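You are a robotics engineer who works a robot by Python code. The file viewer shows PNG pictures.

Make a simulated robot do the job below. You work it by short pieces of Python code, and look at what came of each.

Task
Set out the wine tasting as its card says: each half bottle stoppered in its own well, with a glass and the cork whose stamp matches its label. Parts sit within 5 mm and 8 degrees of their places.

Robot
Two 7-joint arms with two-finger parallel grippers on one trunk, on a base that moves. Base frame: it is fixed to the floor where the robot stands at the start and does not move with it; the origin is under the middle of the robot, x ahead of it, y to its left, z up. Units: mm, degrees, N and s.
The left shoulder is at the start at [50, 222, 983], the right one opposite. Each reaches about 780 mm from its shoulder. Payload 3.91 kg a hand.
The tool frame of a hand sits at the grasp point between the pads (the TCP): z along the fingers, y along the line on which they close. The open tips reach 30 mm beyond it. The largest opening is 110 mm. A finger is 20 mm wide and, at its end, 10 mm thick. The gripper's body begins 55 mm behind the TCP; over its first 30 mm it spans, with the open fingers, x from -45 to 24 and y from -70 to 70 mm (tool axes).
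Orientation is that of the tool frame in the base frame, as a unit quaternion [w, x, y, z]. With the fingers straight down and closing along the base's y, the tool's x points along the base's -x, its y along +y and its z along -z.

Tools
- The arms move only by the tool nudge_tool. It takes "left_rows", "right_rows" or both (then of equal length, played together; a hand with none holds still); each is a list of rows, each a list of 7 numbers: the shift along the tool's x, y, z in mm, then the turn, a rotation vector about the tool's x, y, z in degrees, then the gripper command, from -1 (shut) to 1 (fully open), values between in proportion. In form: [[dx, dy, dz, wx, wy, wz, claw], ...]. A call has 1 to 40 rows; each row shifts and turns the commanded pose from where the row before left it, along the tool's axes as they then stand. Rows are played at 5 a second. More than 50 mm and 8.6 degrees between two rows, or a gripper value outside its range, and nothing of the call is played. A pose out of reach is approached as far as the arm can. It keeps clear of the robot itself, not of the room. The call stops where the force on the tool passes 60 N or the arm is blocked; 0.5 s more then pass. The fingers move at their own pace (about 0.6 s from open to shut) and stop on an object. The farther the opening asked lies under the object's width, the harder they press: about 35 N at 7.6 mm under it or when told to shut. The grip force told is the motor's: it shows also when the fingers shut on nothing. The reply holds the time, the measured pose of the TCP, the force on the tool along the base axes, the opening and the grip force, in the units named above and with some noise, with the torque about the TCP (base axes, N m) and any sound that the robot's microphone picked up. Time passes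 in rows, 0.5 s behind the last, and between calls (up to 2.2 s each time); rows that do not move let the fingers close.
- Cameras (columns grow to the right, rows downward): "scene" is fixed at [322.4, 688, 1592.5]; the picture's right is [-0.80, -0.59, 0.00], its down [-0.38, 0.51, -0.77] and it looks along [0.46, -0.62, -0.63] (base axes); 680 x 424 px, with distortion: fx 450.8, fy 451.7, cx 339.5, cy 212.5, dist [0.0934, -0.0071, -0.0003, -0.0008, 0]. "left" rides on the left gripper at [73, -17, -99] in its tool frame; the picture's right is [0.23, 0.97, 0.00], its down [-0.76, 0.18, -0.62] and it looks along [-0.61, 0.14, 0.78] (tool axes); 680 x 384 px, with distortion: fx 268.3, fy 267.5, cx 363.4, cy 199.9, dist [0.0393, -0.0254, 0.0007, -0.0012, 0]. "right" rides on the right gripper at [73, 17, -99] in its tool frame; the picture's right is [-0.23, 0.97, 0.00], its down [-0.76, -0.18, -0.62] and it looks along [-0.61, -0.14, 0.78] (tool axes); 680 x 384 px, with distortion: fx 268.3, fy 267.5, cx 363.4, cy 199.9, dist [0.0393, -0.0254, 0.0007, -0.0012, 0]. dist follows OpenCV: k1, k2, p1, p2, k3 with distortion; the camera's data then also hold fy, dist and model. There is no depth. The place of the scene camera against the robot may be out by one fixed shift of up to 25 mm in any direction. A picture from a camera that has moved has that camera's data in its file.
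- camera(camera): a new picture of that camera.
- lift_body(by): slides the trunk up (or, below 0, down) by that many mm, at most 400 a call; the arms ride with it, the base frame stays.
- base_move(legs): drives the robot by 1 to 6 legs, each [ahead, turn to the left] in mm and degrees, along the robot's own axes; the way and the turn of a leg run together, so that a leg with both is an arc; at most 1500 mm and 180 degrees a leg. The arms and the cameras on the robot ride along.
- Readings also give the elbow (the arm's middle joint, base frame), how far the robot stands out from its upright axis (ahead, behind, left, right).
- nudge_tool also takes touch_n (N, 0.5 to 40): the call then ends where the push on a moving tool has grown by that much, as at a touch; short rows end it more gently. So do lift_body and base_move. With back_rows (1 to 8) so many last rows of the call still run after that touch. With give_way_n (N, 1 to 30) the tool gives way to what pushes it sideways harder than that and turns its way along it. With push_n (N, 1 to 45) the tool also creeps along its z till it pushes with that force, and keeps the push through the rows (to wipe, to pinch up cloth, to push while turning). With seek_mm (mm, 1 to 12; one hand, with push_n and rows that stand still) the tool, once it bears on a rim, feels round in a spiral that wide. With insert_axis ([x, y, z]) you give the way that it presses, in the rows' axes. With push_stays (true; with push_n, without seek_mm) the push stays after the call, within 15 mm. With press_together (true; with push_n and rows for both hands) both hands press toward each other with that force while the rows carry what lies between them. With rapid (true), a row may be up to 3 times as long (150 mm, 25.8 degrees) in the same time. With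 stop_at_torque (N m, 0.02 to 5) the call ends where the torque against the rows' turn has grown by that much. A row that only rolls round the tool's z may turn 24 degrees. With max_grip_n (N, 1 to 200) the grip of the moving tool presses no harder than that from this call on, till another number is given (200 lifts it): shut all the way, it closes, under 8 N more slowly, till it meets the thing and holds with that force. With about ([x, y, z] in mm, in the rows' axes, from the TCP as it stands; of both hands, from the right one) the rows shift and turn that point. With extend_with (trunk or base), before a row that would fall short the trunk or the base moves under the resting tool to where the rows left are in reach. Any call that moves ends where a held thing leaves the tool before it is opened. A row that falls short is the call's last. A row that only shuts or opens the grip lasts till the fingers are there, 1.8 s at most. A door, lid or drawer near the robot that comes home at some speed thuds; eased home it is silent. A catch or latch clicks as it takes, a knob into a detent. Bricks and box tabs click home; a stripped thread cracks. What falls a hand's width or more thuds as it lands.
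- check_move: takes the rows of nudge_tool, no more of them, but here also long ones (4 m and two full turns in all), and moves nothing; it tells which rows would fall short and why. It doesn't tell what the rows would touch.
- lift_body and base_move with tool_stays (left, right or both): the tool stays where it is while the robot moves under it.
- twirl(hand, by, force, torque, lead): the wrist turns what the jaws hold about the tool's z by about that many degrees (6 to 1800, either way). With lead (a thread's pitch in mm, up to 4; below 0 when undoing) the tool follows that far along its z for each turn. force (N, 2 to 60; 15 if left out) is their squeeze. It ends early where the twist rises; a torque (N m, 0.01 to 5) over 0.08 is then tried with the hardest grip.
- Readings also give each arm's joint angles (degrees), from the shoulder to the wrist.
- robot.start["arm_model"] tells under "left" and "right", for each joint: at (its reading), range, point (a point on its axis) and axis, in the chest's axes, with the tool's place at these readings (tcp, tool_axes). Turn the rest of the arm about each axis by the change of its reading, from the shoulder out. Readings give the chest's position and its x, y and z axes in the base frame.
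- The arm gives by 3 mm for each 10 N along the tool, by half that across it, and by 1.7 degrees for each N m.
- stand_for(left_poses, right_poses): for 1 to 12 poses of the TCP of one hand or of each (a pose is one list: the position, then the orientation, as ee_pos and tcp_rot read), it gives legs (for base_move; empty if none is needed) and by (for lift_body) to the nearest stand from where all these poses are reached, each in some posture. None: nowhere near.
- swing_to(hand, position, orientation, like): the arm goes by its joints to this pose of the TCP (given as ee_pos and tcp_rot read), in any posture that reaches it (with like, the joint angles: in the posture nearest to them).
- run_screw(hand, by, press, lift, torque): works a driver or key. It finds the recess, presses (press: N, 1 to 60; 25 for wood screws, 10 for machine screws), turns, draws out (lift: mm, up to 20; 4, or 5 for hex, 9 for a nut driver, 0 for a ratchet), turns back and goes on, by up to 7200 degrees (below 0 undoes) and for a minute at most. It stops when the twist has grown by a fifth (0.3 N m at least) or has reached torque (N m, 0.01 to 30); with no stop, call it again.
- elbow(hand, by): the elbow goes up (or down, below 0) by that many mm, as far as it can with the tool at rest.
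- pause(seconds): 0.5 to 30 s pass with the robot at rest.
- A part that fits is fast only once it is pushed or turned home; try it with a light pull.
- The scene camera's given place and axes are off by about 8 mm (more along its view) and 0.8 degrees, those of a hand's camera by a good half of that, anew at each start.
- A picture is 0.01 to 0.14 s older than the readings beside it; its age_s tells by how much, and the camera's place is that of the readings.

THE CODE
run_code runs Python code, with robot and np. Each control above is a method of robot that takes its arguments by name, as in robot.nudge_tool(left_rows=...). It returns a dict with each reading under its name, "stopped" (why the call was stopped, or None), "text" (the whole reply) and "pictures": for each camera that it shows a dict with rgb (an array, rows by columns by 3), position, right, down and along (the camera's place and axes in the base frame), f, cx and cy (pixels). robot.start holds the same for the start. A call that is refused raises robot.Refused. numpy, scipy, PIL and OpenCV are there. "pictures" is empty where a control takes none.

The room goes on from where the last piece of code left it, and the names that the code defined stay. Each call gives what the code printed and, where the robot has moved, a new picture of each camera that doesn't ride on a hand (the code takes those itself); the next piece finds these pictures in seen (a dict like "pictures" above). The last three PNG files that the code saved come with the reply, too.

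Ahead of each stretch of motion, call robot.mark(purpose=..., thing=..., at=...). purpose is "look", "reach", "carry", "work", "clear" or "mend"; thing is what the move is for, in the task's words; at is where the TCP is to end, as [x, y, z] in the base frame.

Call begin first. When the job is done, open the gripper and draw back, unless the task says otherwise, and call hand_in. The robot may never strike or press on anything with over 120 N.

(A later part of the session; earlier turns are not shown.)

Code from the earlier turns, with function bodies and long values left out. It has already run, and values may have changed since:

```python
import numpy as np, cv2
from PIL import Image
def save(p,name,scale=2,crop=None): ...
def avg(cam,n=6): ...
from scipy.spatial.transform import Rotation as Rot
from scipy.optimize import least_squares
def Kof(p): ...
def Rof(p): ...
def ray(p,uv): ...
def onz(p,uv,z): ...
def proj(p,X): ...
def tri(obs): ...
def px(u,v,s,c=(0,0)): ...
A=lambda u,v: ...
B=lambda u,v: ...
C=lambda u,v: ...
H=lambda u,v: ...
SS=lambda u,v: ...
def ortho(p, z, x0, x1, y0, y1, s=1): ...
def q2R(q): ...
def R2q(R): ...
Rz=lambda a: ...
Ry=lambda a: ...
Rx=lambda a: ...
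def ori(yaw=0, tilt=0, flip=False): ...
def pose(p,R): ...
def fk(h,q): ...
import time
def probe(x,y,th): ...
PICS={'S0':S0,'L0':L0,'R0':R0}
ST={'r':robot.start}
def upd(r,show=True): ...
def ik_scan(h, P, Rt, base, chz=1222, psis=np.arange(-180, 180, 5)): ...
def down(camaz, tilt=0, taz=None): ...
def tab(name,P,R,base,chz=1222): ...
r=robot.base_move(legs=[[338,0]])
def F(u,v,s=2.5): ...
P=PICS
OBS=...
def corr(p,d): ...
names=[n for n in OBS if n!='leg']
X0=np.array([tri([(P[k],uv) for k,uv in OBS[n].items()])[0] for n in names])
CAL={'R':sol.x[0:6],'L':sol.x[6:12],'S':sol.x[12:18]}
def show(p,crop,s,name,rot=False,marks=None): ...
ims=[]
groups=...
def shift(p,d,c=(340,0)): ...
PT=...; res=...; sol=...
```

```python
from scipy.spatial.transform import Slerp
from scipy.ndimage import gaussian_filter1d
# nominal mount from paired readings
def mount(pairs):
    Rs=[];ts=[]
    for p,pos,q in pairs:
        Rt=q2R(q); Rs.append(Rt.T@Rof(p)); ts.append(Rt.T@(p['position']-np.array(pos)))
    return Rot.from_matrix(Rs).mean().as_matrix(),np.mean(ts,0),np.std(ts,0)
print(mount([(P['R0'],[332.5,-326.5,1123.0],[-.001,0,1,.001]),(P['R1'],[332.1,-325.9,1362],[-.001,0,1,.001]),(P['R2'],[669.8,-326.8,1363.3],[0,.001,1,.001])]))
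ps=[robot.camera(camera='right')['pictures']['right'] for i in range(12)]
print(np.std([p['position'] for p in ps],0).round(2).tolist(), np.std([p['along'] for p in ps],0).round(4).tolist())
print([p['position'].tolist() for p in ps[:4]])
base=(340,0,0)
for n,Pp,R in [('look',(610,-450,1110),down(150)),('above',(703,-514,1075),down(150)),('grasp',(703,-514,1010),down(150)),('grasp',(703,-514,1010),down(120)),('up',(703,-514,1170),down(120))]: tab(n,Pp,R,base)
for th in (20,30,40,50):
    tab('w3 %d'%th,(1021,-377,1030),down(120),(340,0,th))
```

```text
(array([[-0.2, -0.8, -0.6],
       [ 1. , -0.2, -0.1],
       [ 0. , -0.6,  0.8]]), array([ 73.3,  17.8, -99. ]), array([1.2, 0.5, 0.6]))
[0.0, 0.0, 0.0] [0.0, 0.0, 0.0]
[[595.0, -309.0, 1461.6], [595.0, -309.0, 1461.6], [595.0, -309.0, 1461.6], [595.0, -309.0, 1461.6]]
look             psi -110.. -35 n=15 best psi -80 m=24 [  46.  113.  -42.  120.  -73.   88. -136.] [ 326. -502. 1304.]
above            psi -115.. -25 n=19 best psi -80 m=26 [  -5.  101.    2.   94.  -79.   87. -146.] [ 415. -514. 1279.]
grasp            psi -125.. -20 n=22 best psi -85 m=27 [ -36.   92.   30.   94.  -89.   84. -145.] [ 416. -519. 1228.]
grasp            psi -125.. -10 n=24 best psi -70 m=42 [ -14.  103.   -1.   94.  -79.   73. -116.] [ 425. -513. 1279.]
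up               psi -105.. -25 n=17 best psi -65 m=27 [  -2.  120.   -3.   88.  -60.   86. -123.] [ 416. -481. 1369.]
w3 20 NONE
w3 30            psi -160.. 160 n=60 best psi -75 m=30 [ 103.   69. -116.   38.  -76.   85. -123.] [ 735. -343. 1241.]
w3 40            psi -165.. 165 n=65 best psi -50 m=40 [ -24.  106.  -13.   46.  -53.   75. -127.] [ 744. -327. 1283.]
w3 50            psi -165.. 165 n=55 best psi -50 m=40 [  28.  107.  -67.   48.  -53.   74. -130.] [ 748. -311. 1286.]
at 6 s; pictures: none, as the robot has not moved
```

```python
MR,_,_=mount([(P['R0'],[332.5,-326.5,1123.0],[0,0,1,.0005]),(P['R1'],[332.1,-325.9,1362],[0,0,1,.0005]),(P['R2'],[669.8,-326.8,1363.3],[0,.0005,1,.0005])])
MT=np.array([73.,17,-99])
def cam2tcp(p):
    Rt=Rof(p)@MR.T; return np.array(p['position'])-Rt@MT,Rt
def rmean(Rs,w=None): return Rot.from_matrix(Rs).mean(w).as_matrix()
def rv(Ra,Rb): return np.degrees(Rot.from_matrix(Ra.T@Rb).as_rotvec())
G=lambda mm: float(np.clip(mm/55.-1,-1,1))
CUR={'g':1.0}
def now():
    r=ST['r']; p=robot.camera(camera='right')['pictures']['right']; a,Ra=cam2tcp(p)
    return (a+np.array(r['right_ee_pos']))/2, rmean([Ra,q2R(r['right_tcp_rot'])])
CUR['p'],CUR['R']=now()
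def plan(wps,p0=None,R0=None,g0=None,sig=0.12):
    # wps: (p,R,grip or None,speed)
    p0=CUR['p'] if p0 is None else p0; R0=CUR['R'] if R0 is None else R0; g0=CUR['g'] if g0 is None else g0
    dt=.02; Ps=[np.array(p0,float)];Qs=[Rot.from_matrix(R0).as_quat()];Gs=[g0]; Rl=R0
    for p,R,g,v in wps:
        p=np.array(p,float); R=Rl if R is None else R; g=Gs[-1] if g is None else g
        a=Ps[-1]; ga=Gs[-1]; w=rv(Rl,R); T=max(np.linalg.norm(p-a)/v,np.linalg.norm(w)/38,dt); n=int(np.ceil(T/dt))
        for i in range(1,n+1):
            Ps.append(a+(p-a)*i/n); q=Rot.from_matrix(Rl@Rot.from_rotvec(np.radians(w*i/n)).as_matrix()).as_quat()
            Qs.append(q if q@Qs[-1]>0 else -q); Gs.append(ga+(g-ga)*i/n)
        Rl=R
    k=int(2*sig/dt); X=np.c_[Ps,Qs,Gs]; X=np.r_[[X[0]]*k,X,[X[-1]]*k]
    if sig>0: X=gaussian_filter1d(X,sig/dt,axis=0,mode='nearest',truncate=2)
    n=max(1,int(np.ceil((len(X)-1)*dt/.2))); ti=np.linspace(0,len(X)-1,n+1)
    Y=np.array([np.interp(ti,np.arange(len(X)),X[:,j]) for j in range(8)]).T
    Pp=Y[:,:3]; Rr=Rot.from_quat(Y[:,3:7]).as_matrix(); Pp[0]=p0;Rr[0]=R0;Pp[-1]=Ps[-1];Rr[-1]=Rl;Y[-1,7]=Gs[-1]
    rows=[[float(x) for x in np.r_[Rr[i].T@(Pp[i+1]-Pp[i]),rv(Rr[i],Rr[i+1]),np.clip(Y[i+1,7],-1,1)]] for i in range(n)]
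    return rows,Pp,Rr
def brief(r):
    print('t',r['time'],'stop:',r['stopped'],'| pos',r['right_ee_pos'],'F',r['right_ft_force'],'T',r['right_wrist_torque'],'gap',r['right_finger_gap'],r['right_grip_force'])
    print('   q',r['right_joint angles'],'elbow',r['right_elbow'],'base',r['robot x, y, heading'],'chest',r['chest position'])
    known=('time','left_','right_','trunk travel','robot x','stands out','chest')
    for l in r['text'].split('\n'):
        if not l.startswith(known) or 'mean' in l: print('   >',l)
def go(wps,sig=0.12,check=True,dry=False,**kw):
    rows,Pp,Rr=plan(wps,sig=sig)
    if check and len(rows)<=40:
        c=robot.check_move(right_rows=rows)['text']
        if dry: print(len(rows),'rows:',c); return
        if c!='every row is in reach': raise RuntimeError(c)
    assert len(rows)<=40,len(rows)
    r=robot.nudge_tool(right_rows=rows,**kw); ST['r']=r; CUR['g']=rows[-1][6]
    m,Rm=now(); brief(r); e=m-Pp[-1]; er=rv(Rr[-1],Rm)
    print('   err',e,er.round(2).tolist())
    if r['stopped'] or np.linalg.norm(e)>4: CUR['p'],CUR['R']=m,Rm
    else: CUR['p'],CUR['R']=Pp[-1]+.5*e,rmean([Rr[-1],Rm])
    return r
def snap(name,n=5):
    p=avg('right',n); 
    Rc=CUR['R']@MR; p['raw']={k:p[k] for k in ('position','right','down','along')}
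    p['position']=CUR['p']+CUR['R']@MT; p['right'],p['down'],p['along']=Rc.T; p['tcp']=(CUR['p'].copy(),CUR['R'].copy()); p['base']=ST['r']['robot x, y, heading']
    PICS[name]=p; return p
def view(name,s=2.5,f='r.png'): save(PICS[name]['rgb'][::-1,::-1],f,s)
robot.mark(purpose='reach',thing='half bottle with the yellow band',at=[620,-455,1115])
go([((620,-455,1115),down(150),G(70),180)])
snap('R3'); view('R3')
```

```text
t 8.9 stop: None | pos [622.5, -455.2, 1115.3] F [0.2, 0.2, -0.6] T [-0.02, 0.04, 0.0] gap 69.4 0.0
   q [36.7, 113.2, -33.9, 117.1, -71.4, 86.1, -137.4] elbow [334.2, -500.9, 1315.5] base [341.5, -0.6, -0.3] chest [339.1, 0.1, 1222.6]
   > right joints allow a turn about the tool's z of: [330.0, -30.0]
   err [ 2.4 -0.1 -0.1] [0.11, 0.06, -0.15]
at 9 s; pictures: scene, r.png
```

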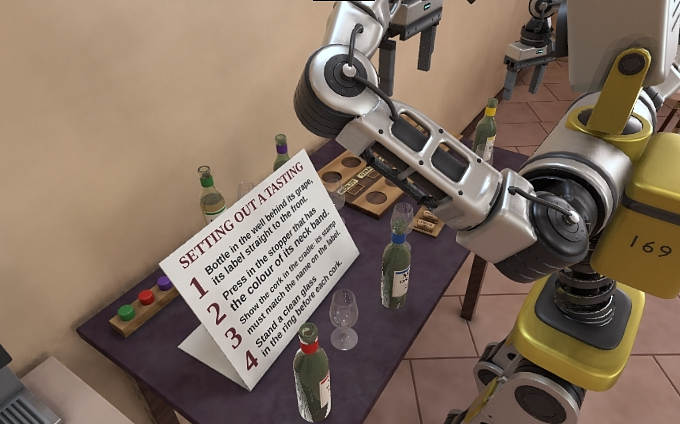

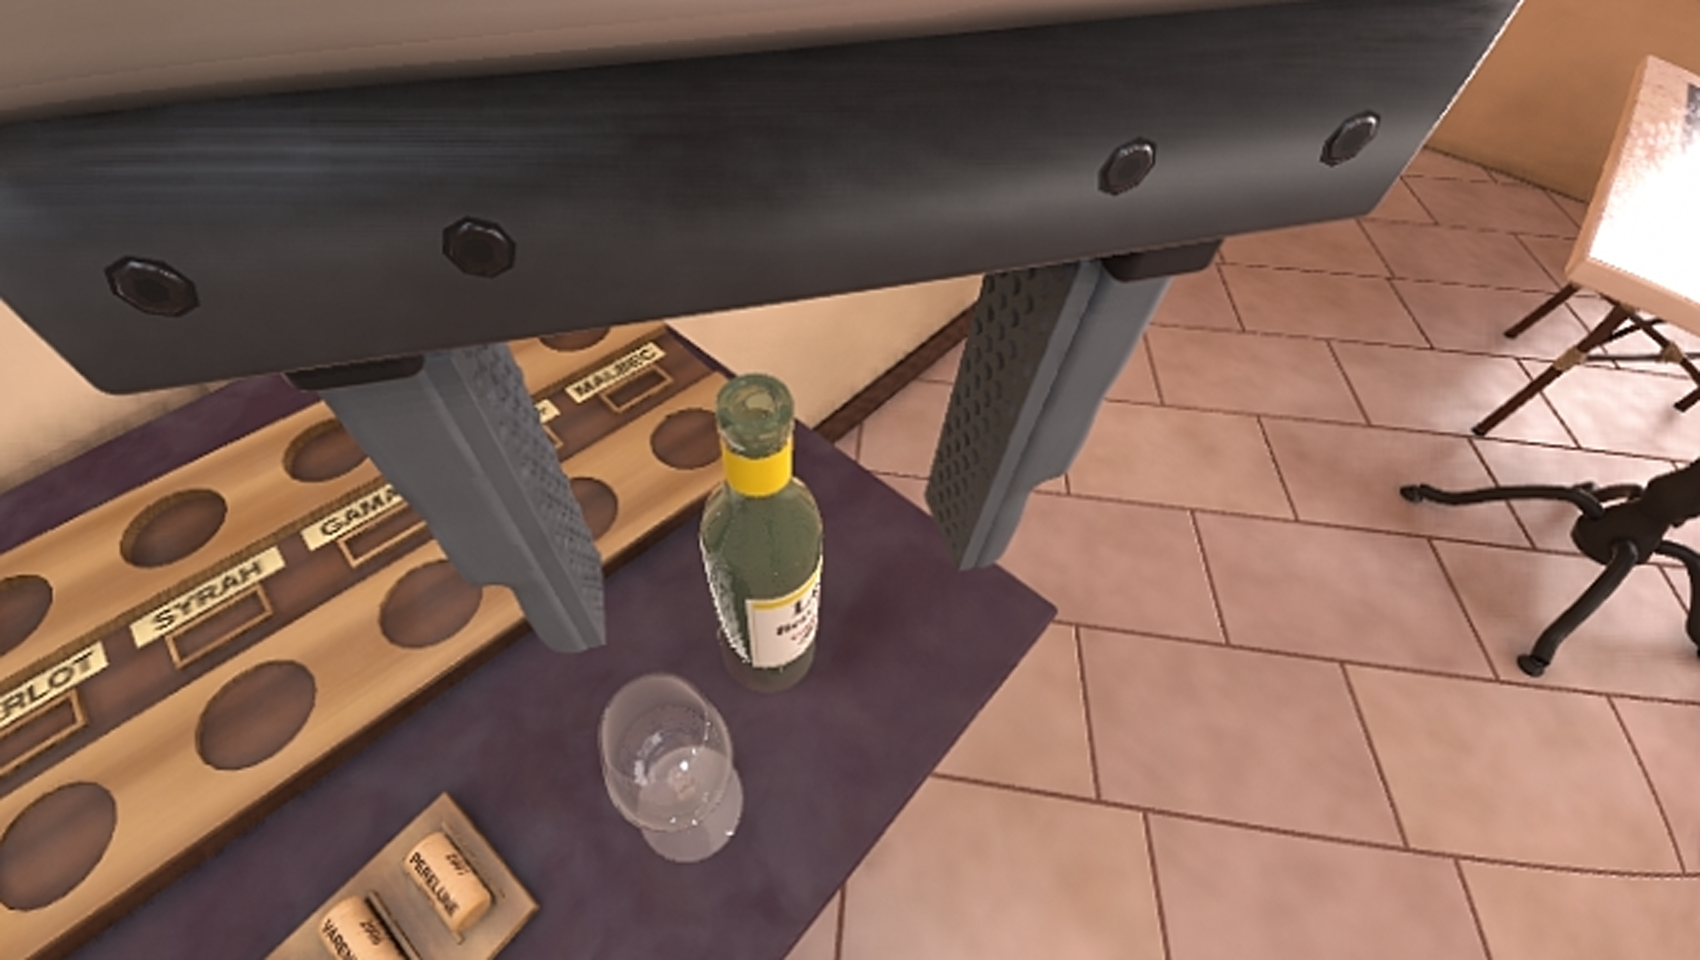

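```python
from scipy.ndimage import map_coordinates, gaussian_filter
OBS['yel']['R3']=F(755,398); OBS['tc3']['R3']=F(1057,609); OBS['trayFR']['R3']=F(539,907); OBS['g3']['R3']=F(686,801)
OBS['trayBR']={'R3':F(445,794),'R2':F(772,773),'R1':F(715,480),'L2':F(1309,882)}
OBS['boardFR']={'R2':F(1059,638),'R1':F(938,402),'S0':A(1072,282),'L2':F(1690,876)}
OBS['boardFL']={'R2':F(518,760),'R1':F(527,468),'S0':A(484,840),'L2':F(1020,738)}
for n in ('w1','w2','w3','w4','w5','r1','r2','r3','r4','r5'): OBS.pop(n,None)
def rays(p,uv):
    n=cv2.undistortPoints(np.array(uv,float).reshape(-1,1,2),Kof(p),np.array(p['dist'],float)).reshape(-1,2)
    return np.c_[n,np.ones(len(n))]
def samp(im,uv): 
    return np.stack([map_coordinates(im[...,c].astype(float),[uv[:,1],uv[:,0]],order=1,mode='nearest') for c in range(3)],-1)
def circle_edges(p,c,r,w=4,n=48,sign=1,thr=6,chan=(.6,.4,0),ang=None):
    out=[]; im=p['rgb']; t=np.linspace(-w,w,41)
    for a in (np.linspace(0,2*np.pi,n,endpoint=False) if ang is None else ang):
        d=np.array([np.cos(a),np.sin(a),0]); X=np.array(c)+np.outer(r+t,d)
        if np.any((X-p['position'])@p['along']<20): continue
        uv=proj(p,X)
        if uv.min()<2 or uv[:,0].max()>im.shape[1]-3 or uv[:,1].max()>im.shape[0]-3: continue
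        L_=np.linalg.norm(uv[-1]-uv[0]); s=samp(im,uv)@np.array(chan)
        g=gaussian_filter1d(s,.6*40/L_,order=1,mode='nearest')*40/L_
        g=g*sign if sign else np.abs(g); i=np.argmax(g)
        if 2<i<38 and g[i]>thr:
            f=(g[i-1]-g[i+1])/(2*(g[i-1]-2*g[i]+g[i+1])-1e-9); out.append(uv[i]+f*(uv[i+1]-uv[i]))
    return np.array(out).reshape(-1,2)
BD=np.array([1021,-377,-0.2,830.4,825,160.5,30,30,100.]) # x,y of well 3, yaw, z wells, z rings, offset, r well, r ring, pitch
def circ(n,b=None):
    b=BD if b is None else b; k=int(n[1])-3
    c=Rz(b[2])@np.array([0 if n[0]=='w' else -b[5],-k*b[8],0])+[b[0],b[1],b[3] if n[0]=='w' else b[4]]
    return c,(b[6] if n[0]=='w' else b[7])
CAL={'R':np.array([-0.14,1.34,7.94,-0.04,-0.03,-0.26]),'L':np.array([1.21,-2.16,-3.89,-0.22,0.28,0.0]),'S':np.array([-9.81,-9.66,-10.79,-0.16,-0.59,0.33])}
DP={}
def cam(k):
    q=corr(P[k],CAL[k[0]])
    if k in DP: q=wshift(q,DP[k])
    return q
def wshift(p,d):
    q=dict(p); Rm=Rot.from_rotvec(np.radians(d[3:])).as_matrix(); q['position']=np.array(p['position'])+d[:3]
    for k in ('right','down','along'): q[k]=Rm@np.array(p[k])
    return q
VIS={'R1':'r1 r2 r3 r4 w3 w4'.split(),'R2':'r1 r2 r3 r4 r5 w1 w2 w3 w4 w5'.split(),'R3':'r1 r2 r3 w2'.split(),'L2':'r1 r2 r3 r4 r5 w3 w4 w5'.split(),'L1':'r4 r5'.split(),'S0':'r1 r2 r3 r4 r5 w2 w3 w4 w5'.split()}
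EDG={}
def get_edges(k,w=6):
    q=cam(k); EDG[k]={n:circle_edges(q,*circ(n),w=w) for n in VIS[k]}
for k in VIS: get_edges(k,8 if k!='R3' else 6)
show(P['R3'],(380,10,680,260),5,'a.png',True,np.vstack(list(EDG['R3'].values())))
show(P['R2'],(240,70,490,220),6,'b.png',True,np.vstack(list(EDG['R2'].values())))
# fingers
def toolcam(d): 
    return corr(dict(position=MT,right=MR[:,0],down=MR[:,1],along=MR[:,2],**{k:P['R0'][k] for k in ('f','fy','cx','cy','dist')}),d)
tc=toolcam(CAL['R'])
pts=[(x,s*y,z) for x in (-10,10) for s in (-1,1) for y in (34.7,44.7) for z in (30,)]+[(10,s*34.7,z) for s in (-1,1) for z in np.arange(-50,30,10)]
show(P['R3'],(190,100,570,300),4.5,'c.png',True,proj(tc,pts))
```

```text
at 9 s; pictures: a.png, b.png, c.png
```

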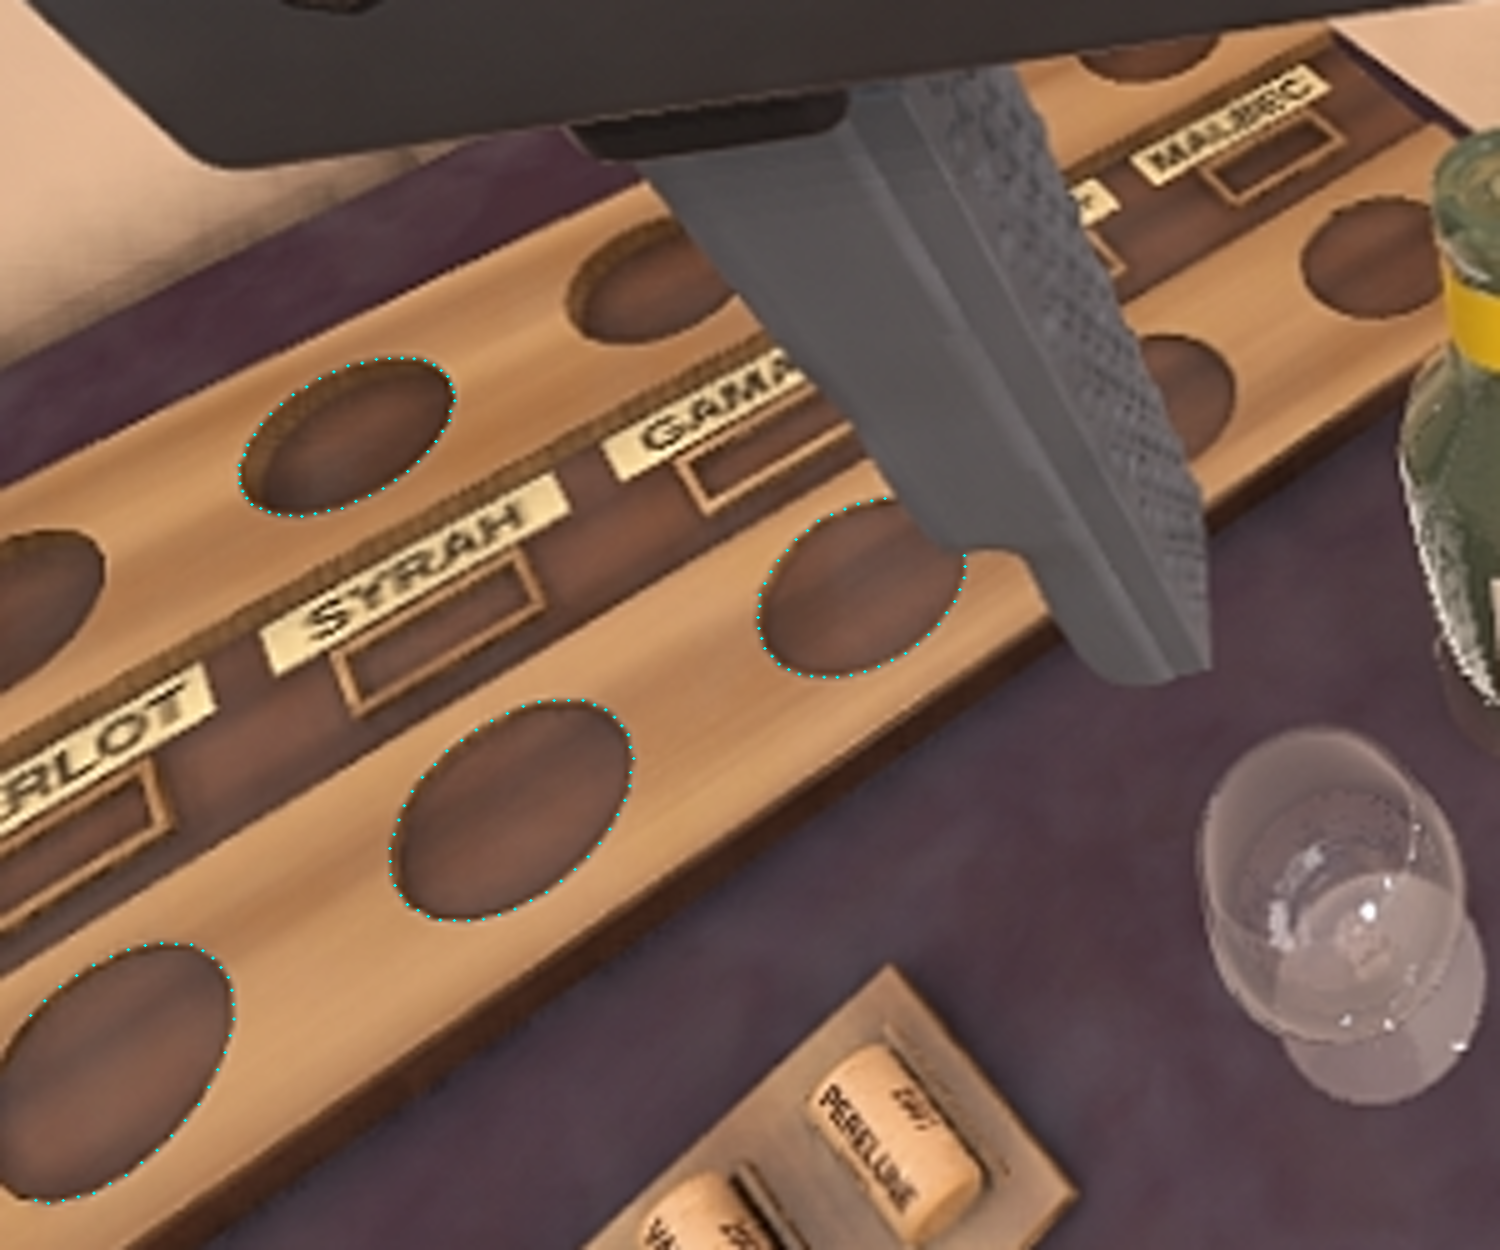

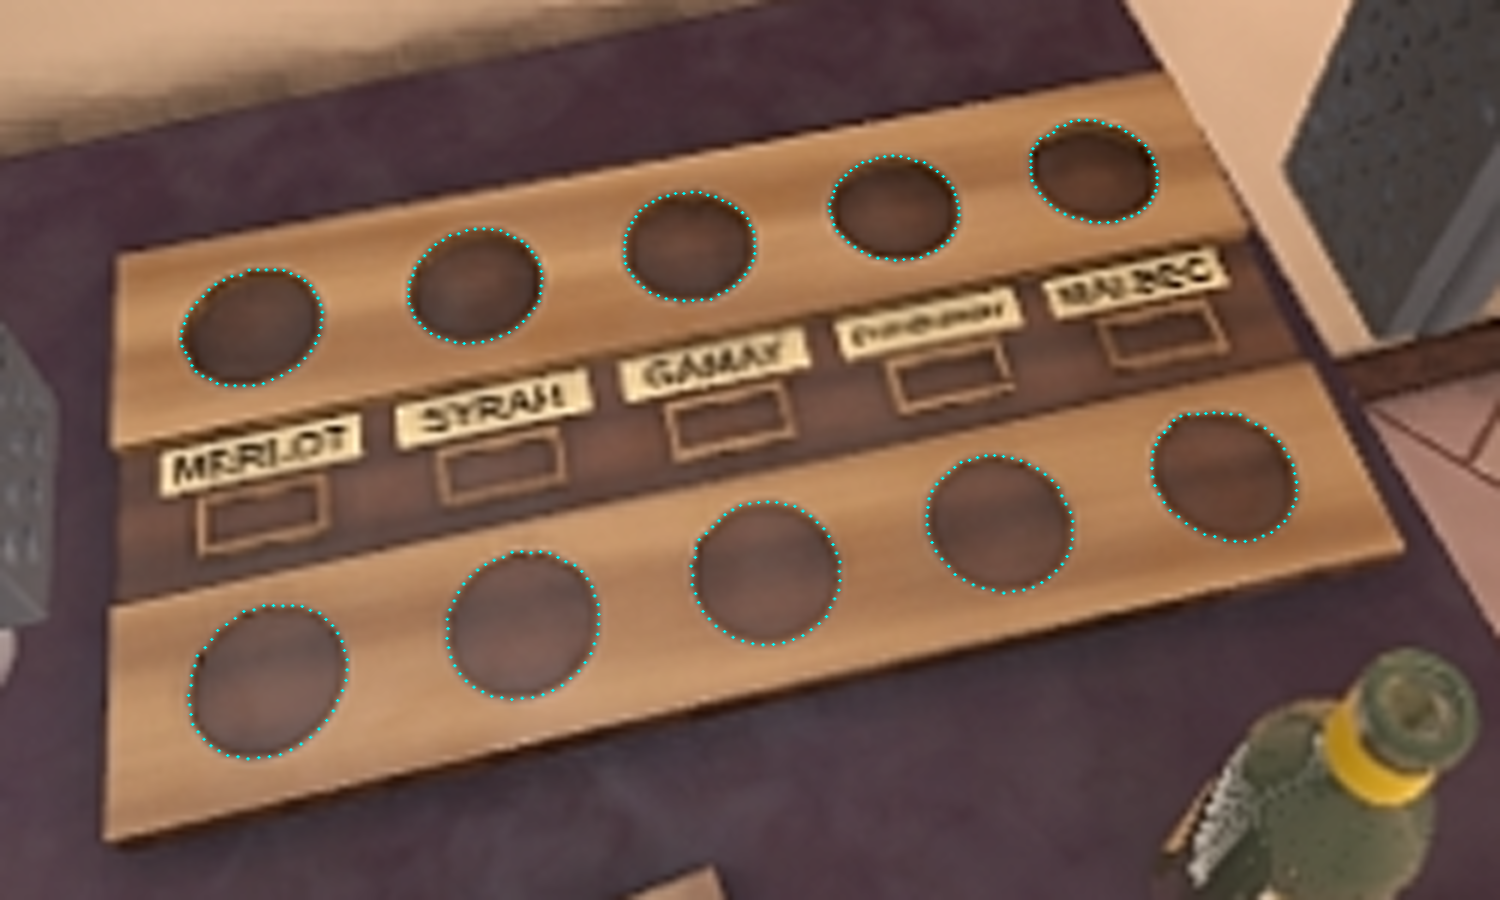

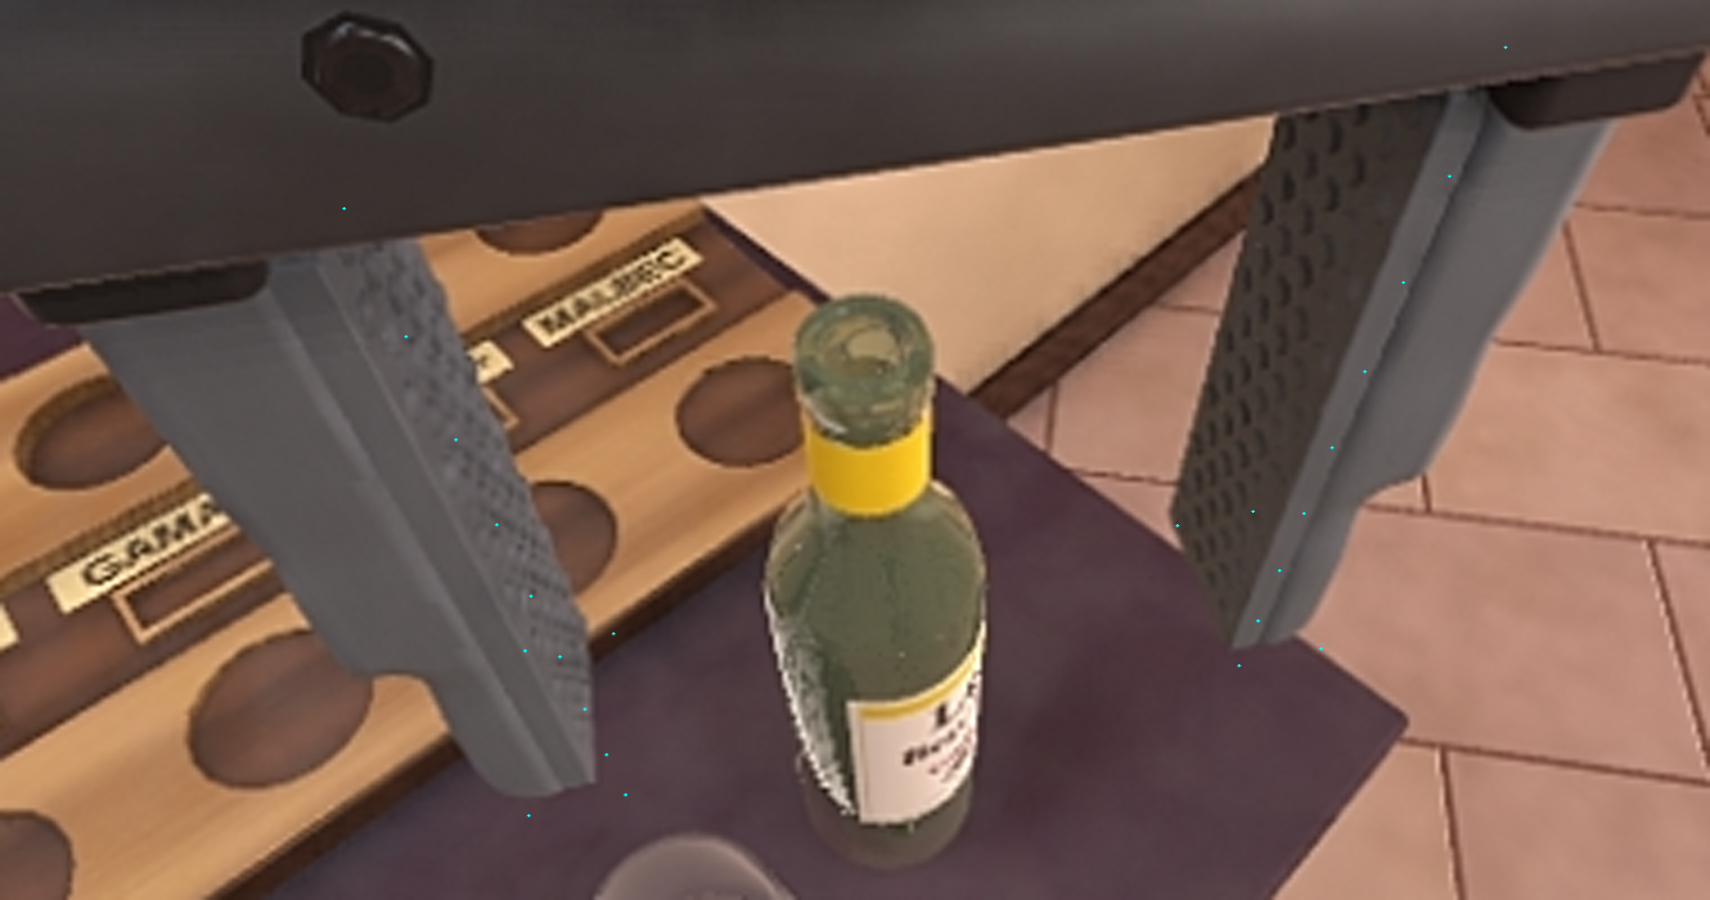

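```python
def crops(items,s=12,half=20,name='a.png',cols=4,marks=None):
    # items: (picture, centre uv); unrotated crops, with grid ticks
    tiles=[]
    for j,(p,uv) in enumerate(items):
        u,v=int(round(uv[0])),int(round(uv[1])); im=cv2.copyMakeBorder(p['rgb'],half,half,half,half,cv2.BORDER_CONSTANT)
        t=cv2.resize(im[v:v+2*half,u:u+2*half],None,fx=s,fy=s,interpolation=cv2.INTER_CUBIC)
        c=(np.array(uv)-[u-half,v-half]+.5)*s-.5
        cv2.drawMarker(t,(int(round(c[0])),int(round(c[1]))),(0,255,255),cv2.MARKER_CROSS,9,1)
        t[:2]=255;t[:,:2]=255; tiles.append(t)
    while len(tiles)%cols: tiles.append(np.zeros_like(tiles[0]))
    Image.fromarray(np.vstack([np.hstack(tiles[i:i+cols]) for i in range(0,len(tiles),cols)])).save(name)
def Z(u,v,crop,s,rot=True):
    if rot: u=(crop[2]-crop[0])*s-1-u; v=(crop[3]-crop[1])*s-1-v
    return px(u,v,s,crop[:2])
cr=(190,100,570,300)
FING=[('R3',69.6,1,1,Z(594,778,cr,4.5)),('R3',69.6,-1,1,Z(590,630,cr,4.5)),('R3',69.6,1,-1,Z(1232,648,cr,4.5)),('R3',69.6,-1,-1,Z(1173,512,cr,4.5)),
('R1',110,1,1,F(494,667)),('R1',110,-1,1,F(498,575)),('R1',110,1,-1,F(1049,549)),('R1',110,-1,-1,F(1011,484))]
crops([(P[f[0]],f[4]) for f in FING],s=14,half=14)
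for f in FING: print(f[4])
```

```text
[437.4 126.5]
[438.3 159.4]
[295.6 155.4]
[308.7 185.6]
[481.7 116.5]
[480.1 153.3]
[259.7 163.7]
[274.9 189.7]
at 9 s; pictures: a.png
```

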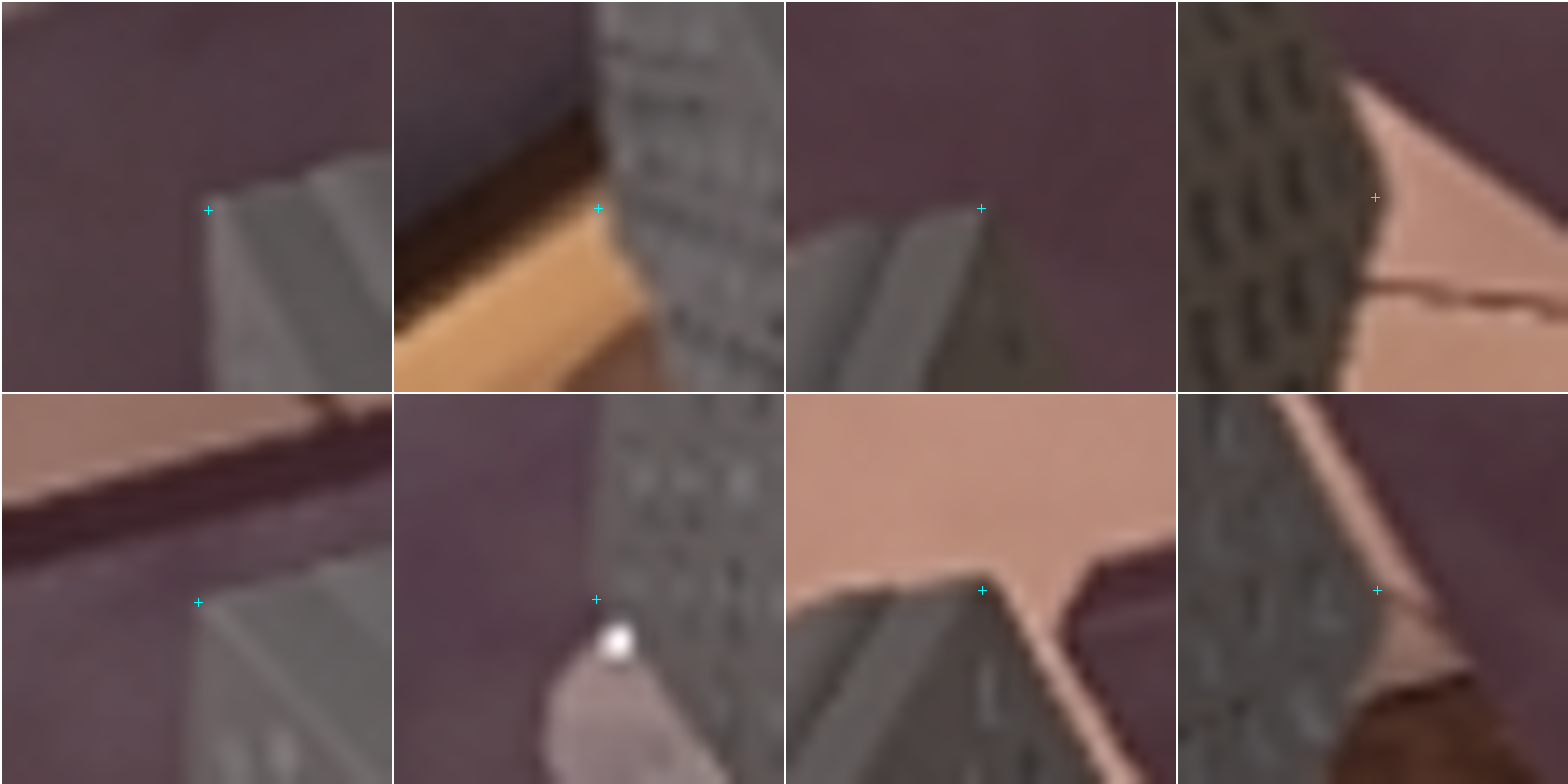

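```python
adj=[(0,-.8),(.5,0),(.4,-.2),(.9,0),(0,-.3),(0,0),(.4,-1.3),(.8,.5)]
FING=[f[:4]+(f[4]+np.array(a),) for f,a in zip(FING,adj)]
# floor tile corners
OBS['f1']={'R0':H(888,110),'R1':F(545,786),'L0':H(651,131)}
OBS['f2']={'R0':H(788,222),'R1':F(725,722),'L0':H(532,195),'L1':F(1003,753)}
OBS['f3']={'R0':H(610,74),'R1':F(835,804),'L0':H(430,65),'L1':F(1103,898)}
OBS['f4']={'R0':H(413,117),'R1':F(1097,808),'R2':F(0,0)}; OBS['f4'].pop('R2')
groups={'t':['tc2','tc3','tc4','cardBL','cardBR'],'g':['g1','g2','g3','g4'],'b':['yel','blue','red','green','pur'],'tr':['trayFR','trayBL','trayBR']}
def edge_res(q,uv,c,r):
    d=rays(q,uv)@Rof(q).T; o=q['position']; X=o+d*((c[2]-o[2])/d[:,2])[:,None]
    v=X[:,:2]-c[:2]; n=np.linalg.norm(v,axis=1); 
    # mm per pixel along the radial direction
    u=np.c_[v/n[:,None],np.zeros(len(n))]; t=np.c_[-u[:,1],u[:,0],u[:,2]]
    Rc=Rof(q); pr=lambda Y:(lambda Zc:Zc[:,:2]/Zc[:,2:]*q['f'])((Y-o)@Rc)
    a=pr(X+u)-pr(X); b=pr(X+t)-pr(X); b/=np.linalg.norm(b,axis=1)[:,None]
    return (n-r)*np.abs(a[:,0]*b[:,1]-a[:,1]*b[:,0])
FW=np.array([10,30.,0])
def BA(verbose=True,sp=0.7,sr=0.08):
    global BD,FW
    keys=sorted({k for n in OBS for k in OBS[n]}|set(EDG)); hk=[k for k in keys if k[0]!='S']
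    ns=[n for n in OBS if n!='leg' and len(OBS[n])>1]
    X0=np.array([PT[n] if n in PT else tri([(cam(k),uv) for k,uv in OBS[n].items()])[0] for n in ns])
    x0=np.r_[CAL['R'],CAL['L'],CAL['S'],BD,FW,np.concatenate([DP.get(k,np.zeros(6)) for k in hk]),X0.ravel()]
    i1=30+6*len(hk)
    byk={k:([i for i,n in enumerate(ns) if k in OBS[n]],np.array([OBS[n][k] for n in ns if k in OBS[n]])) for k in keys}
    def res(x,det=False):
        cs={'R':x[0:6],'L':x[6:12],'S':x[12:18]}; b=x[18:27]; fw=x[27:30]; dp=x[30:i1].reshape(-1,6); X=x[i1:].reshape(-1,3)
        out=[x[0:3]/[3,3,6],x[3:6]/.35,x[6:9]/[3,3,6],x[9:12]/.35,x[12:15]/15,x[15:18]/.6,(fw-[10,30,0])/[1.5,1.5,.4],(dp/([sp]*3+[sr]*3)).ravel()]
        for k in keys:
            q=corr(P[k],cs[k[0]])
            if k in hk: q=wshift(q,dp[hk.index(k)])
            ii,uv=byk[k]; e1=e2=np.zeros(1)
            if len(ii): e1=(proj(q,X[ii])-uv).ravel(); out.append(e1/.7)
            if k in EDG:
                e2=np.concatenate([edge_res(q,e,*circ(n,b)) for n,e in EDG[k].items() if len(e)>3]); out.append(e2/(.6 if k[0]!='L' else 1.))
            if det: print(k,'pts %.2f edges %.2f'%(np.sqrt(np.mean(e1**2)),np.sqrt(np.mean(e2**2))),dp[hk.index(k)].round(2).tolist() if k in hk else '')
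        tc=toolcam(cs['R']); e=(proj(tc,[(f[2]*fw[0],f[3]*(f[1]/2+fw[2]),fw[1]) for f in FING])-np.array([f[4] for f in FING])).ravel(); out.append(e/.6)
        if det: print('fingers',e.round(1))
        for g in groups.values():
            z=X[[ns.index(n) for n in g if n in ns],2]; out.append((z-z.mean())/.7)
        out.append(X[[i for i,n in enumerate(ns) if n[0]=='f'],2]/1.)
        return np.concatenate(out)
    sol=least_squares(res,x0,loss='soft_l1',max_nfev=25); x=sol.x
    CAL.update(R=x[0:6],L=x[6:12],S=x[12:18]); BD=x[18:27]; FW=x[27:30]
    DP.update(zip(hk,x[30:i1].reshape(-1,6))); PT.update(zip(ns,x[i1:].reshape(-1,3)))
    sd=np.sqrt(np.diag(np.linalg.inv(sol.jac.T@sol.jac)))
    if verbose: res(x,True)
    print('cal',x[:18].reshape(3,6).round(2).tolist()); print('sdR',sd[:6].round(2).tolist()); print('board',BD.round(2).tolist(),'sd',sd[18:27].round(2).tolist(),'FW',FW)
t=time.time(); BA(); print(time.time()-t)
for n in PT: 
    if n in OBS: print(n,PT[n],end='; ')
```

```text
L0 pts 4.12 edges 0.00 [0.12, -0.32, 0.07, -0.07, -0.03, -0.05]
L1 pts 1.79 edges 0.23 [-0.43, 0.77, 0.18, 0.04, 0.06, 0.08]
L2 pts 0.42 edges 0.20 [0.16, -0.17, -0.34, 0.03, -0.03, -0.01]
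R0 pts 15.26 edges 0.00 [0.37, 0.18, -0.39, 0.15, -0.16, 0.02]
R1 pts 5.88 edges 0.19 [-0.4, 0.19, 0.89, -0.02, 0.13, 0.0]
R2 pts 0.60 edges 0.14 [0.57, -0.36, 0.67, 0.0, -0.03, -0.04]
R3 pts 0.79 edges 0.17 [0.5, -0.0, -0.83, -0.03, 0.01, -0.01]
S0 pts 0.37 edges 0.14 
fingers [-0.6 -0.1  0.1  0.5  0.6 -0.   0.2 -0.8  0.1 -0.3 -0.  -1.4 -0.4  0.4 -0.2  1.2]
cal [[-2.07, 0.05, 9.25, -0.22, -0.09, -0.1], [2.01, -1.49, -0.87, -0.27, 0.01, 0.1], [-14.79, -8.14, -11.46, -0.11, -0.47, 0.53]]
sdR [0.3, 1.19, 1.73, 0.13, 0.1, 0.11]
board [1025.25, -381.41, -0.51, 826.3, 820.4, 161.97, 30.81, 30.39, 100.53] sd [1.98, 1.28, 0.13, 2.69, 2.63, 0.53, 0.12, 0.1, 0.28] FW [ 9.5 28.8  0.2]
75.53935837745667
yel [ 706.2 -519.4 1023.1]; blue [ 644.1   93.1 1023. ]; red [ 630.9  389.2 1022.6]; green [1105.   190.5 1023.1]; pur [1064.  -21. 1023.]; g3 [ 668.9 -428.8  799.3]; g1 [671.6 241.8 798.3]; g2 [716.8 -63.7 798.6]; g4 [911.  -45.1 798.8]; tc3 [ 596.3 -674.4  798.7]; tc2 [1202.  -648.2  798.6]; tc4 [544.2 517.4 798.7]; trayFR [ 681.  -344.4  806.7]; trayBL [ 737.  -136.4  806.6]; cardTR [ 935.5   33.7 1063.2]; cardTL [ 896.8  453.7 1062. ]; cardBR [787.5  17.8 798.9]; cardBL [746.  439.9 799. ]; trayBR [ 759.6 -334.9  806.7]; boardFR [ 812.2 -636.6  825.1]; boardFL [ 817.2 -118.   819.4]; f1 [503.7 -45.  297.2]; f2 [ 733.9 -283.3    0.1]; f3 [ 486.  -444.7   90.1]; f4 [ 343.9 -767.   402.5];
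at 9 s; pictures: none, as the robot has not moved
```

```python
for n in ('f1','f2','f3','f4'): OBS.pop(n); PT.pop(n)
def patch(q,c,half,res_):
    g=np.arange(-half,half+1e-6,res_); X,Y=np.meshgrid(c[0]-g,c[1]-g,indexing='ij')
    Pp=np.stack([X,Y,np.full_like(X,c[2])],-1).reshape(-1,3)
    if np.any((Pp-q['position'])@q['along']<10): return None
    n=((Pp-q['position'])@Rof(q)); 
    if np.abs(n[:,:2]/n[:,2:]).max()>1.5: return None
    uv=proj(q,Pp).reshape(X.shape+(2,)).astype(np.float32)
    if uv.min()<0 or uv[...,0].max()>q['rgb'].shape[1]-1 or uv[...,1].max()>q['rgb'].shape[0]-1: return None
    return cv2.remap(q['rgb'].astype(np.float32).mean(2),uv[...,0],uv[...,1],cv2.INTER_CUBIC)
def match(qa,qb,c,half=60,srch=24,res_=2.):
    a=patch(qa,c,half,res_); b=patch(qb,c,half+srch,res_)
    if a is None or b is None: return None
    hp=lambda z:gaussian_filter(z,1.5)-gaussian_filter(z,8)
    m=cv2.matchTemplate(hp(b),hp(a),cv2.TM_CCOEFF_NORMED); i,j=np.unravel_index(m.argmax(),m.shape)
    if not(0<i<m.shape[0]-1 and 0<j<m.shape[1]-1): return None
    f=lambda u,v,w:(u-w)/(2*(u-2*v+w))
    di=i+f(m[i-1,j],m[i,j],m[i+1,j])-srch/res_; dj=j+f(m[i,j-1],m[i,j],m[i,j+1])-srch/res_
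    return np.array(c)-np.array([di,dj,0])*res_,m.max()
# tile junctions read off the floor top view of R0/R1 (0.4 px per mm)
J=[(245,282),(393,268),(298,341),(466,347),(511,411),(752,321),(660,393),(153,357),(442,127),(349,201),(675,422)]
cands=[np.array([1400-v/.4,700-u/.4,0]) for u,v in J]+[onz(cam('R3'),F(*uv),0) for uv in ((1099,799),(1077,624),(1144,812),(1227,643),(1343,663),(1409,847),(1195,510),(1296,518))]
for i,c in enumerate(cands):
    ref='R1' if i<len(J) else 'R3'; o={ref:proj(cam(ref),c)[0]}
    for k in ('R0','R1','R2','R3','L0','L1','S0'):
        if k==ref: continue
        m=match(cam(ref),cam(k),c)
        if m and m[1]>.8: o[k]=proj(cam(k),m[0])[0]
    print(i,c,list(o))
    if len(o)>1: OBS['f%d'%i]=o; PT['f%d'%i]=c
OBS.pop('boardFR')
t=time.time(); BA(); print(time.time()-t)
for n in PT: 
    if n in OBS: print(n,PT[n],end='; ')
```

```text
0 [695.   87.5   0. ] ['R1', 'R0', 'L0', 'L1']
1 [ 730.  -282.5    0. ] ['R1', 'R0', 'L0', 'L1']
2 [547.5 -45.    0. ] ['R1', 'R0', 'L0', 'L1']
3 [ 532.5 -465.     0. ] ['R1', 'R0', 'L0', 'S0']
4 [ 372.5 -577.5    0. ] ['R1', 'R0']
5 [  597.5 -1180.      0. ] ['R1', 'R0', 'R2', 'S0']
6 [ 417.5 -950.     0. ] ['R1', 'R0', 'R3', 'S0']
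7 [507.5 317.5   0. ] ['R1']
8 [1082.5 -405.     0. ] ['R1']
9 [ 897.5 -172.5    0. ] ['R1', 'L1']
10 [ 345.  -987.5    0. ] ['R1', 'R0', 'R3']
11 [ 412.8 -957.2    0. ] ['R3', 'R0', 'R1']
12 [  602.9 -1199.9     0. ] ['R3']
13 [ 353.9 -993.1    0. ] ['R3', 'R0', 'R1']
14 [  393.5 -1371.5     0. ] ['R3', 'R0', 'R1']
15 [  232.4 -1488.9     0. ] ['R3', 'R0', 'R1']
16 [   44.8 -1250.4     0. ] ['R3']
17 [  576.9 -1617.6     0. ] ['R3', 'R0', 'R1', 'R2']
18 [  422.6 -1753.9     0. ] ['R3', 'R0', 'R1', 'R2']
L0 pts 0.34 edges 0.00 [0.2, -0.45, 0.26, -0.02, -0.1, -0.06]
L1 pts 0.34 edges 0.22 [-0.15, 0.43, -0.03, 0.03, 0.02, 0.07]
L2 pts 0.39 edges 0.19 [-0.18, 0.01, -0.32, 0.0, 0.03, 0.0]
R0 pts 0.08 edges 0.00 [-0.01, 0.03, -0.07, 0.05, 0.01, 0.01]
R1 pts 0.34 edges 0.18 [-0.12, 0.12, 0.33, -0.03, 0.03, -0.04]
R2 pts 0.52 edges 0.13 [0.37, -0.17, 0.29, 0.01, -0.01, -0.02]
R3 pts 0.49 edges 0.17 [-0.09, 0.01, -0.84, -0.04, -0.03, 0.06]
S0 pts 0.36 edges 0.14 
fingers [-0.4  0.   0.2  0.9  0.6 -0.2  0.1 -0.8  0.1 -0.  -0.1 -0.9 -0.3  0.1 -0.2  1.1]
cal [[-2.27, -0.22, 9.76, -0.06, -0.0, -0.25], [0.46, -5.05, -1.48, -0.34, 0.14, -0.0], [-8.33, -7.76, -6.04, -0.11, -0.59, 0.42]]
sdR [0.27, 0.89, 1.48, 0.11, 0.09, 0.1]
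board [1020.84, -379.5, -0.33, 827.67, 821.89, 160.88, 30.61, 30.21, 99.96] sd [1.42, 1.16, 0.12, 2.03, 1.92, 0.41, 0.1, 0.08, 0.21] FW [ 9.6 29.9  0.4]
55.0927836894989
yel [ 704.2 -517.6 1023.7]; blue [ 640.5   91.2 1023.7]; red [ 626.5  385.3 1023.3]; green [1097.9  188.8 1023.8]; pur [1057.4  -20.9 1023.8]; g3 [ 666.7 -427.9  800.2]; g1 [667.4 239.4 799.9]; g2 [713.2 -64.1 800. ]; g4 [906.2 -45.4 800.3]; tc3 [ 595.4 -671.7  801.5]; tc2 [1195.8 -642.4  801.5]; tc4 [539.7 512.  801.6]; trayFR [ 678.6 -344.   807. ]; trayBL [ 733.7 -136.6  807.2]; cardTR [ 930.6   32.8 1063.4]; cardTL [ 890.2  450.  1062.5]; cardBR [782.9  16.7 801.7]; cardBL [740.3 435.9 801.9]; trayBR [ 757.1 -334.1  807.3]; boardFL [ 813.5 -118.1  820.5]; f0 [692.2  87.8  -0. ]; f1 [ 727.8 -281.7    0. ]; f2 [545.2 -45.   -0. ]; f3 [ 530.8 -464.7    0. ]; f4 [ 371.6 -577.2   -0. ]; f5 [  597.8 -1178.8     0. ]; f6 [ 417.  -949.5    0. ]; f9 [ 897.6 -170.7   -0. ]; f10 [ 344.6 -987.     0. ]; f11 [ 412.7 -955.9    0. ]; f13 [ 354.  -992.3    0. ]; f14 [  396.  -1369.3     0. ]; f15 [  235.4 -1487.7     0. ]; f17 [  580.2 -1613.1     0. ]; f18 [  427.6 -1749.4     0. ];
at 9 s; pictures: none, as the robot has not moved
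```

```python
ZT=801.
def sideview(q,c,z0,z1,hw=45,s=4):
    # resample on the vertical plane through the axis that faces the camera
    d=np.array(c[:2])-q['position'][:2]; D=np.linalg.norm(d); d/=D; rt=np.array([d[1],-d[0]])
    U,Zz=np.meshgrid(np.arange(-hw,hw,1/s),np.arange(z1,z0,-1/s))
    Pp=np.stack([c[0]+U*rt[0],c[1]+U*rt[1],Zz],-1); uv=proj(q,Pp.reshape(-1,3)).reshape(U.shape+(2,)).astype(np.float32)
    im=cv2.remap(q['rgb'],uv[...,0],uv[...,1],cv2.INTER_CUBIC)
    for u in range(-40,41,10): im[::8,int((u+hw)*s)]=(0,255,255)
    for z in range(int(np.ceil(z0/20)*20),int(z1),20):
        if 0<=int((z1-z)*s)<im.shape[0]: im[int((z1-z)*s),:12]=(0,255,255); cv2.putText(im,str(z),(14,int((z1-z)*s)+4),0,.4,(0,255,255))
    return im
def unwrap(q,c,r,z0,z1,a0=90,a1=290,sa=4,sz=2,grid=True):
    Aa,Zz=np.meshgrid(np.arange(a0,a1,1/sa),np.arange(z1,z0,-1/sz)); ca,sn=np.cos(np.radians(Aa)),np.sin(np.radians(Aa))
    Pp=np.stack([c[0]+r*ca,c[1]+r*sn,Zz],-1); uv=proj(q,Pp.reshape(-1,3)).reshape(Aa.shape+(2,)).astype(np.float32)
    im=cv2.remap(q['rgb'],uv[...,0],uv[...,1],cv2.INTER_CUBIC)
    vis=(q['position'][0]-Pp[...,0])*ca+(q['position'][1]-Pp[...,1])*sn>0; im[~vis]=0
    if grid:
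      for a in range(int(a0),int(a1),10):
        im[:8,int((a-a0)*sa)]=(0,255,255); im[-8:,int((a-a0)*sa)]=(0,255,255)
        if a%20==0: cv2.putText(im,str(a),(int((a-a0)*sa)-12,20),0,.4,(0,255,255))
    return im
Image.fromarray(np.hstack([sideview(cam(k),PT[n],770,1050) for k,n in (('R3','yel'),('R1','yel'),('S0','yel'),('S0','blue'),('S0','red'))])).save('a.png')
Image.fromarray(np.hstack([np.vstack([unwrap(cam(k),PT['yel'],28,810,960) for k in ks]) for ks in (('R0','R1','R2'),('R3','S0','L1'))])).save('b.png')
Image.fromarray(np.hstack([np.vstack([unwrap(cam(k),PT['blue'],28,810,960) for k in ks]) for ks in (('R0','R1','L0'),('L2','S0','L1'))])).save('c.png')
```

```text
at 9 s; pictures: a.png, b.png, c.png
```

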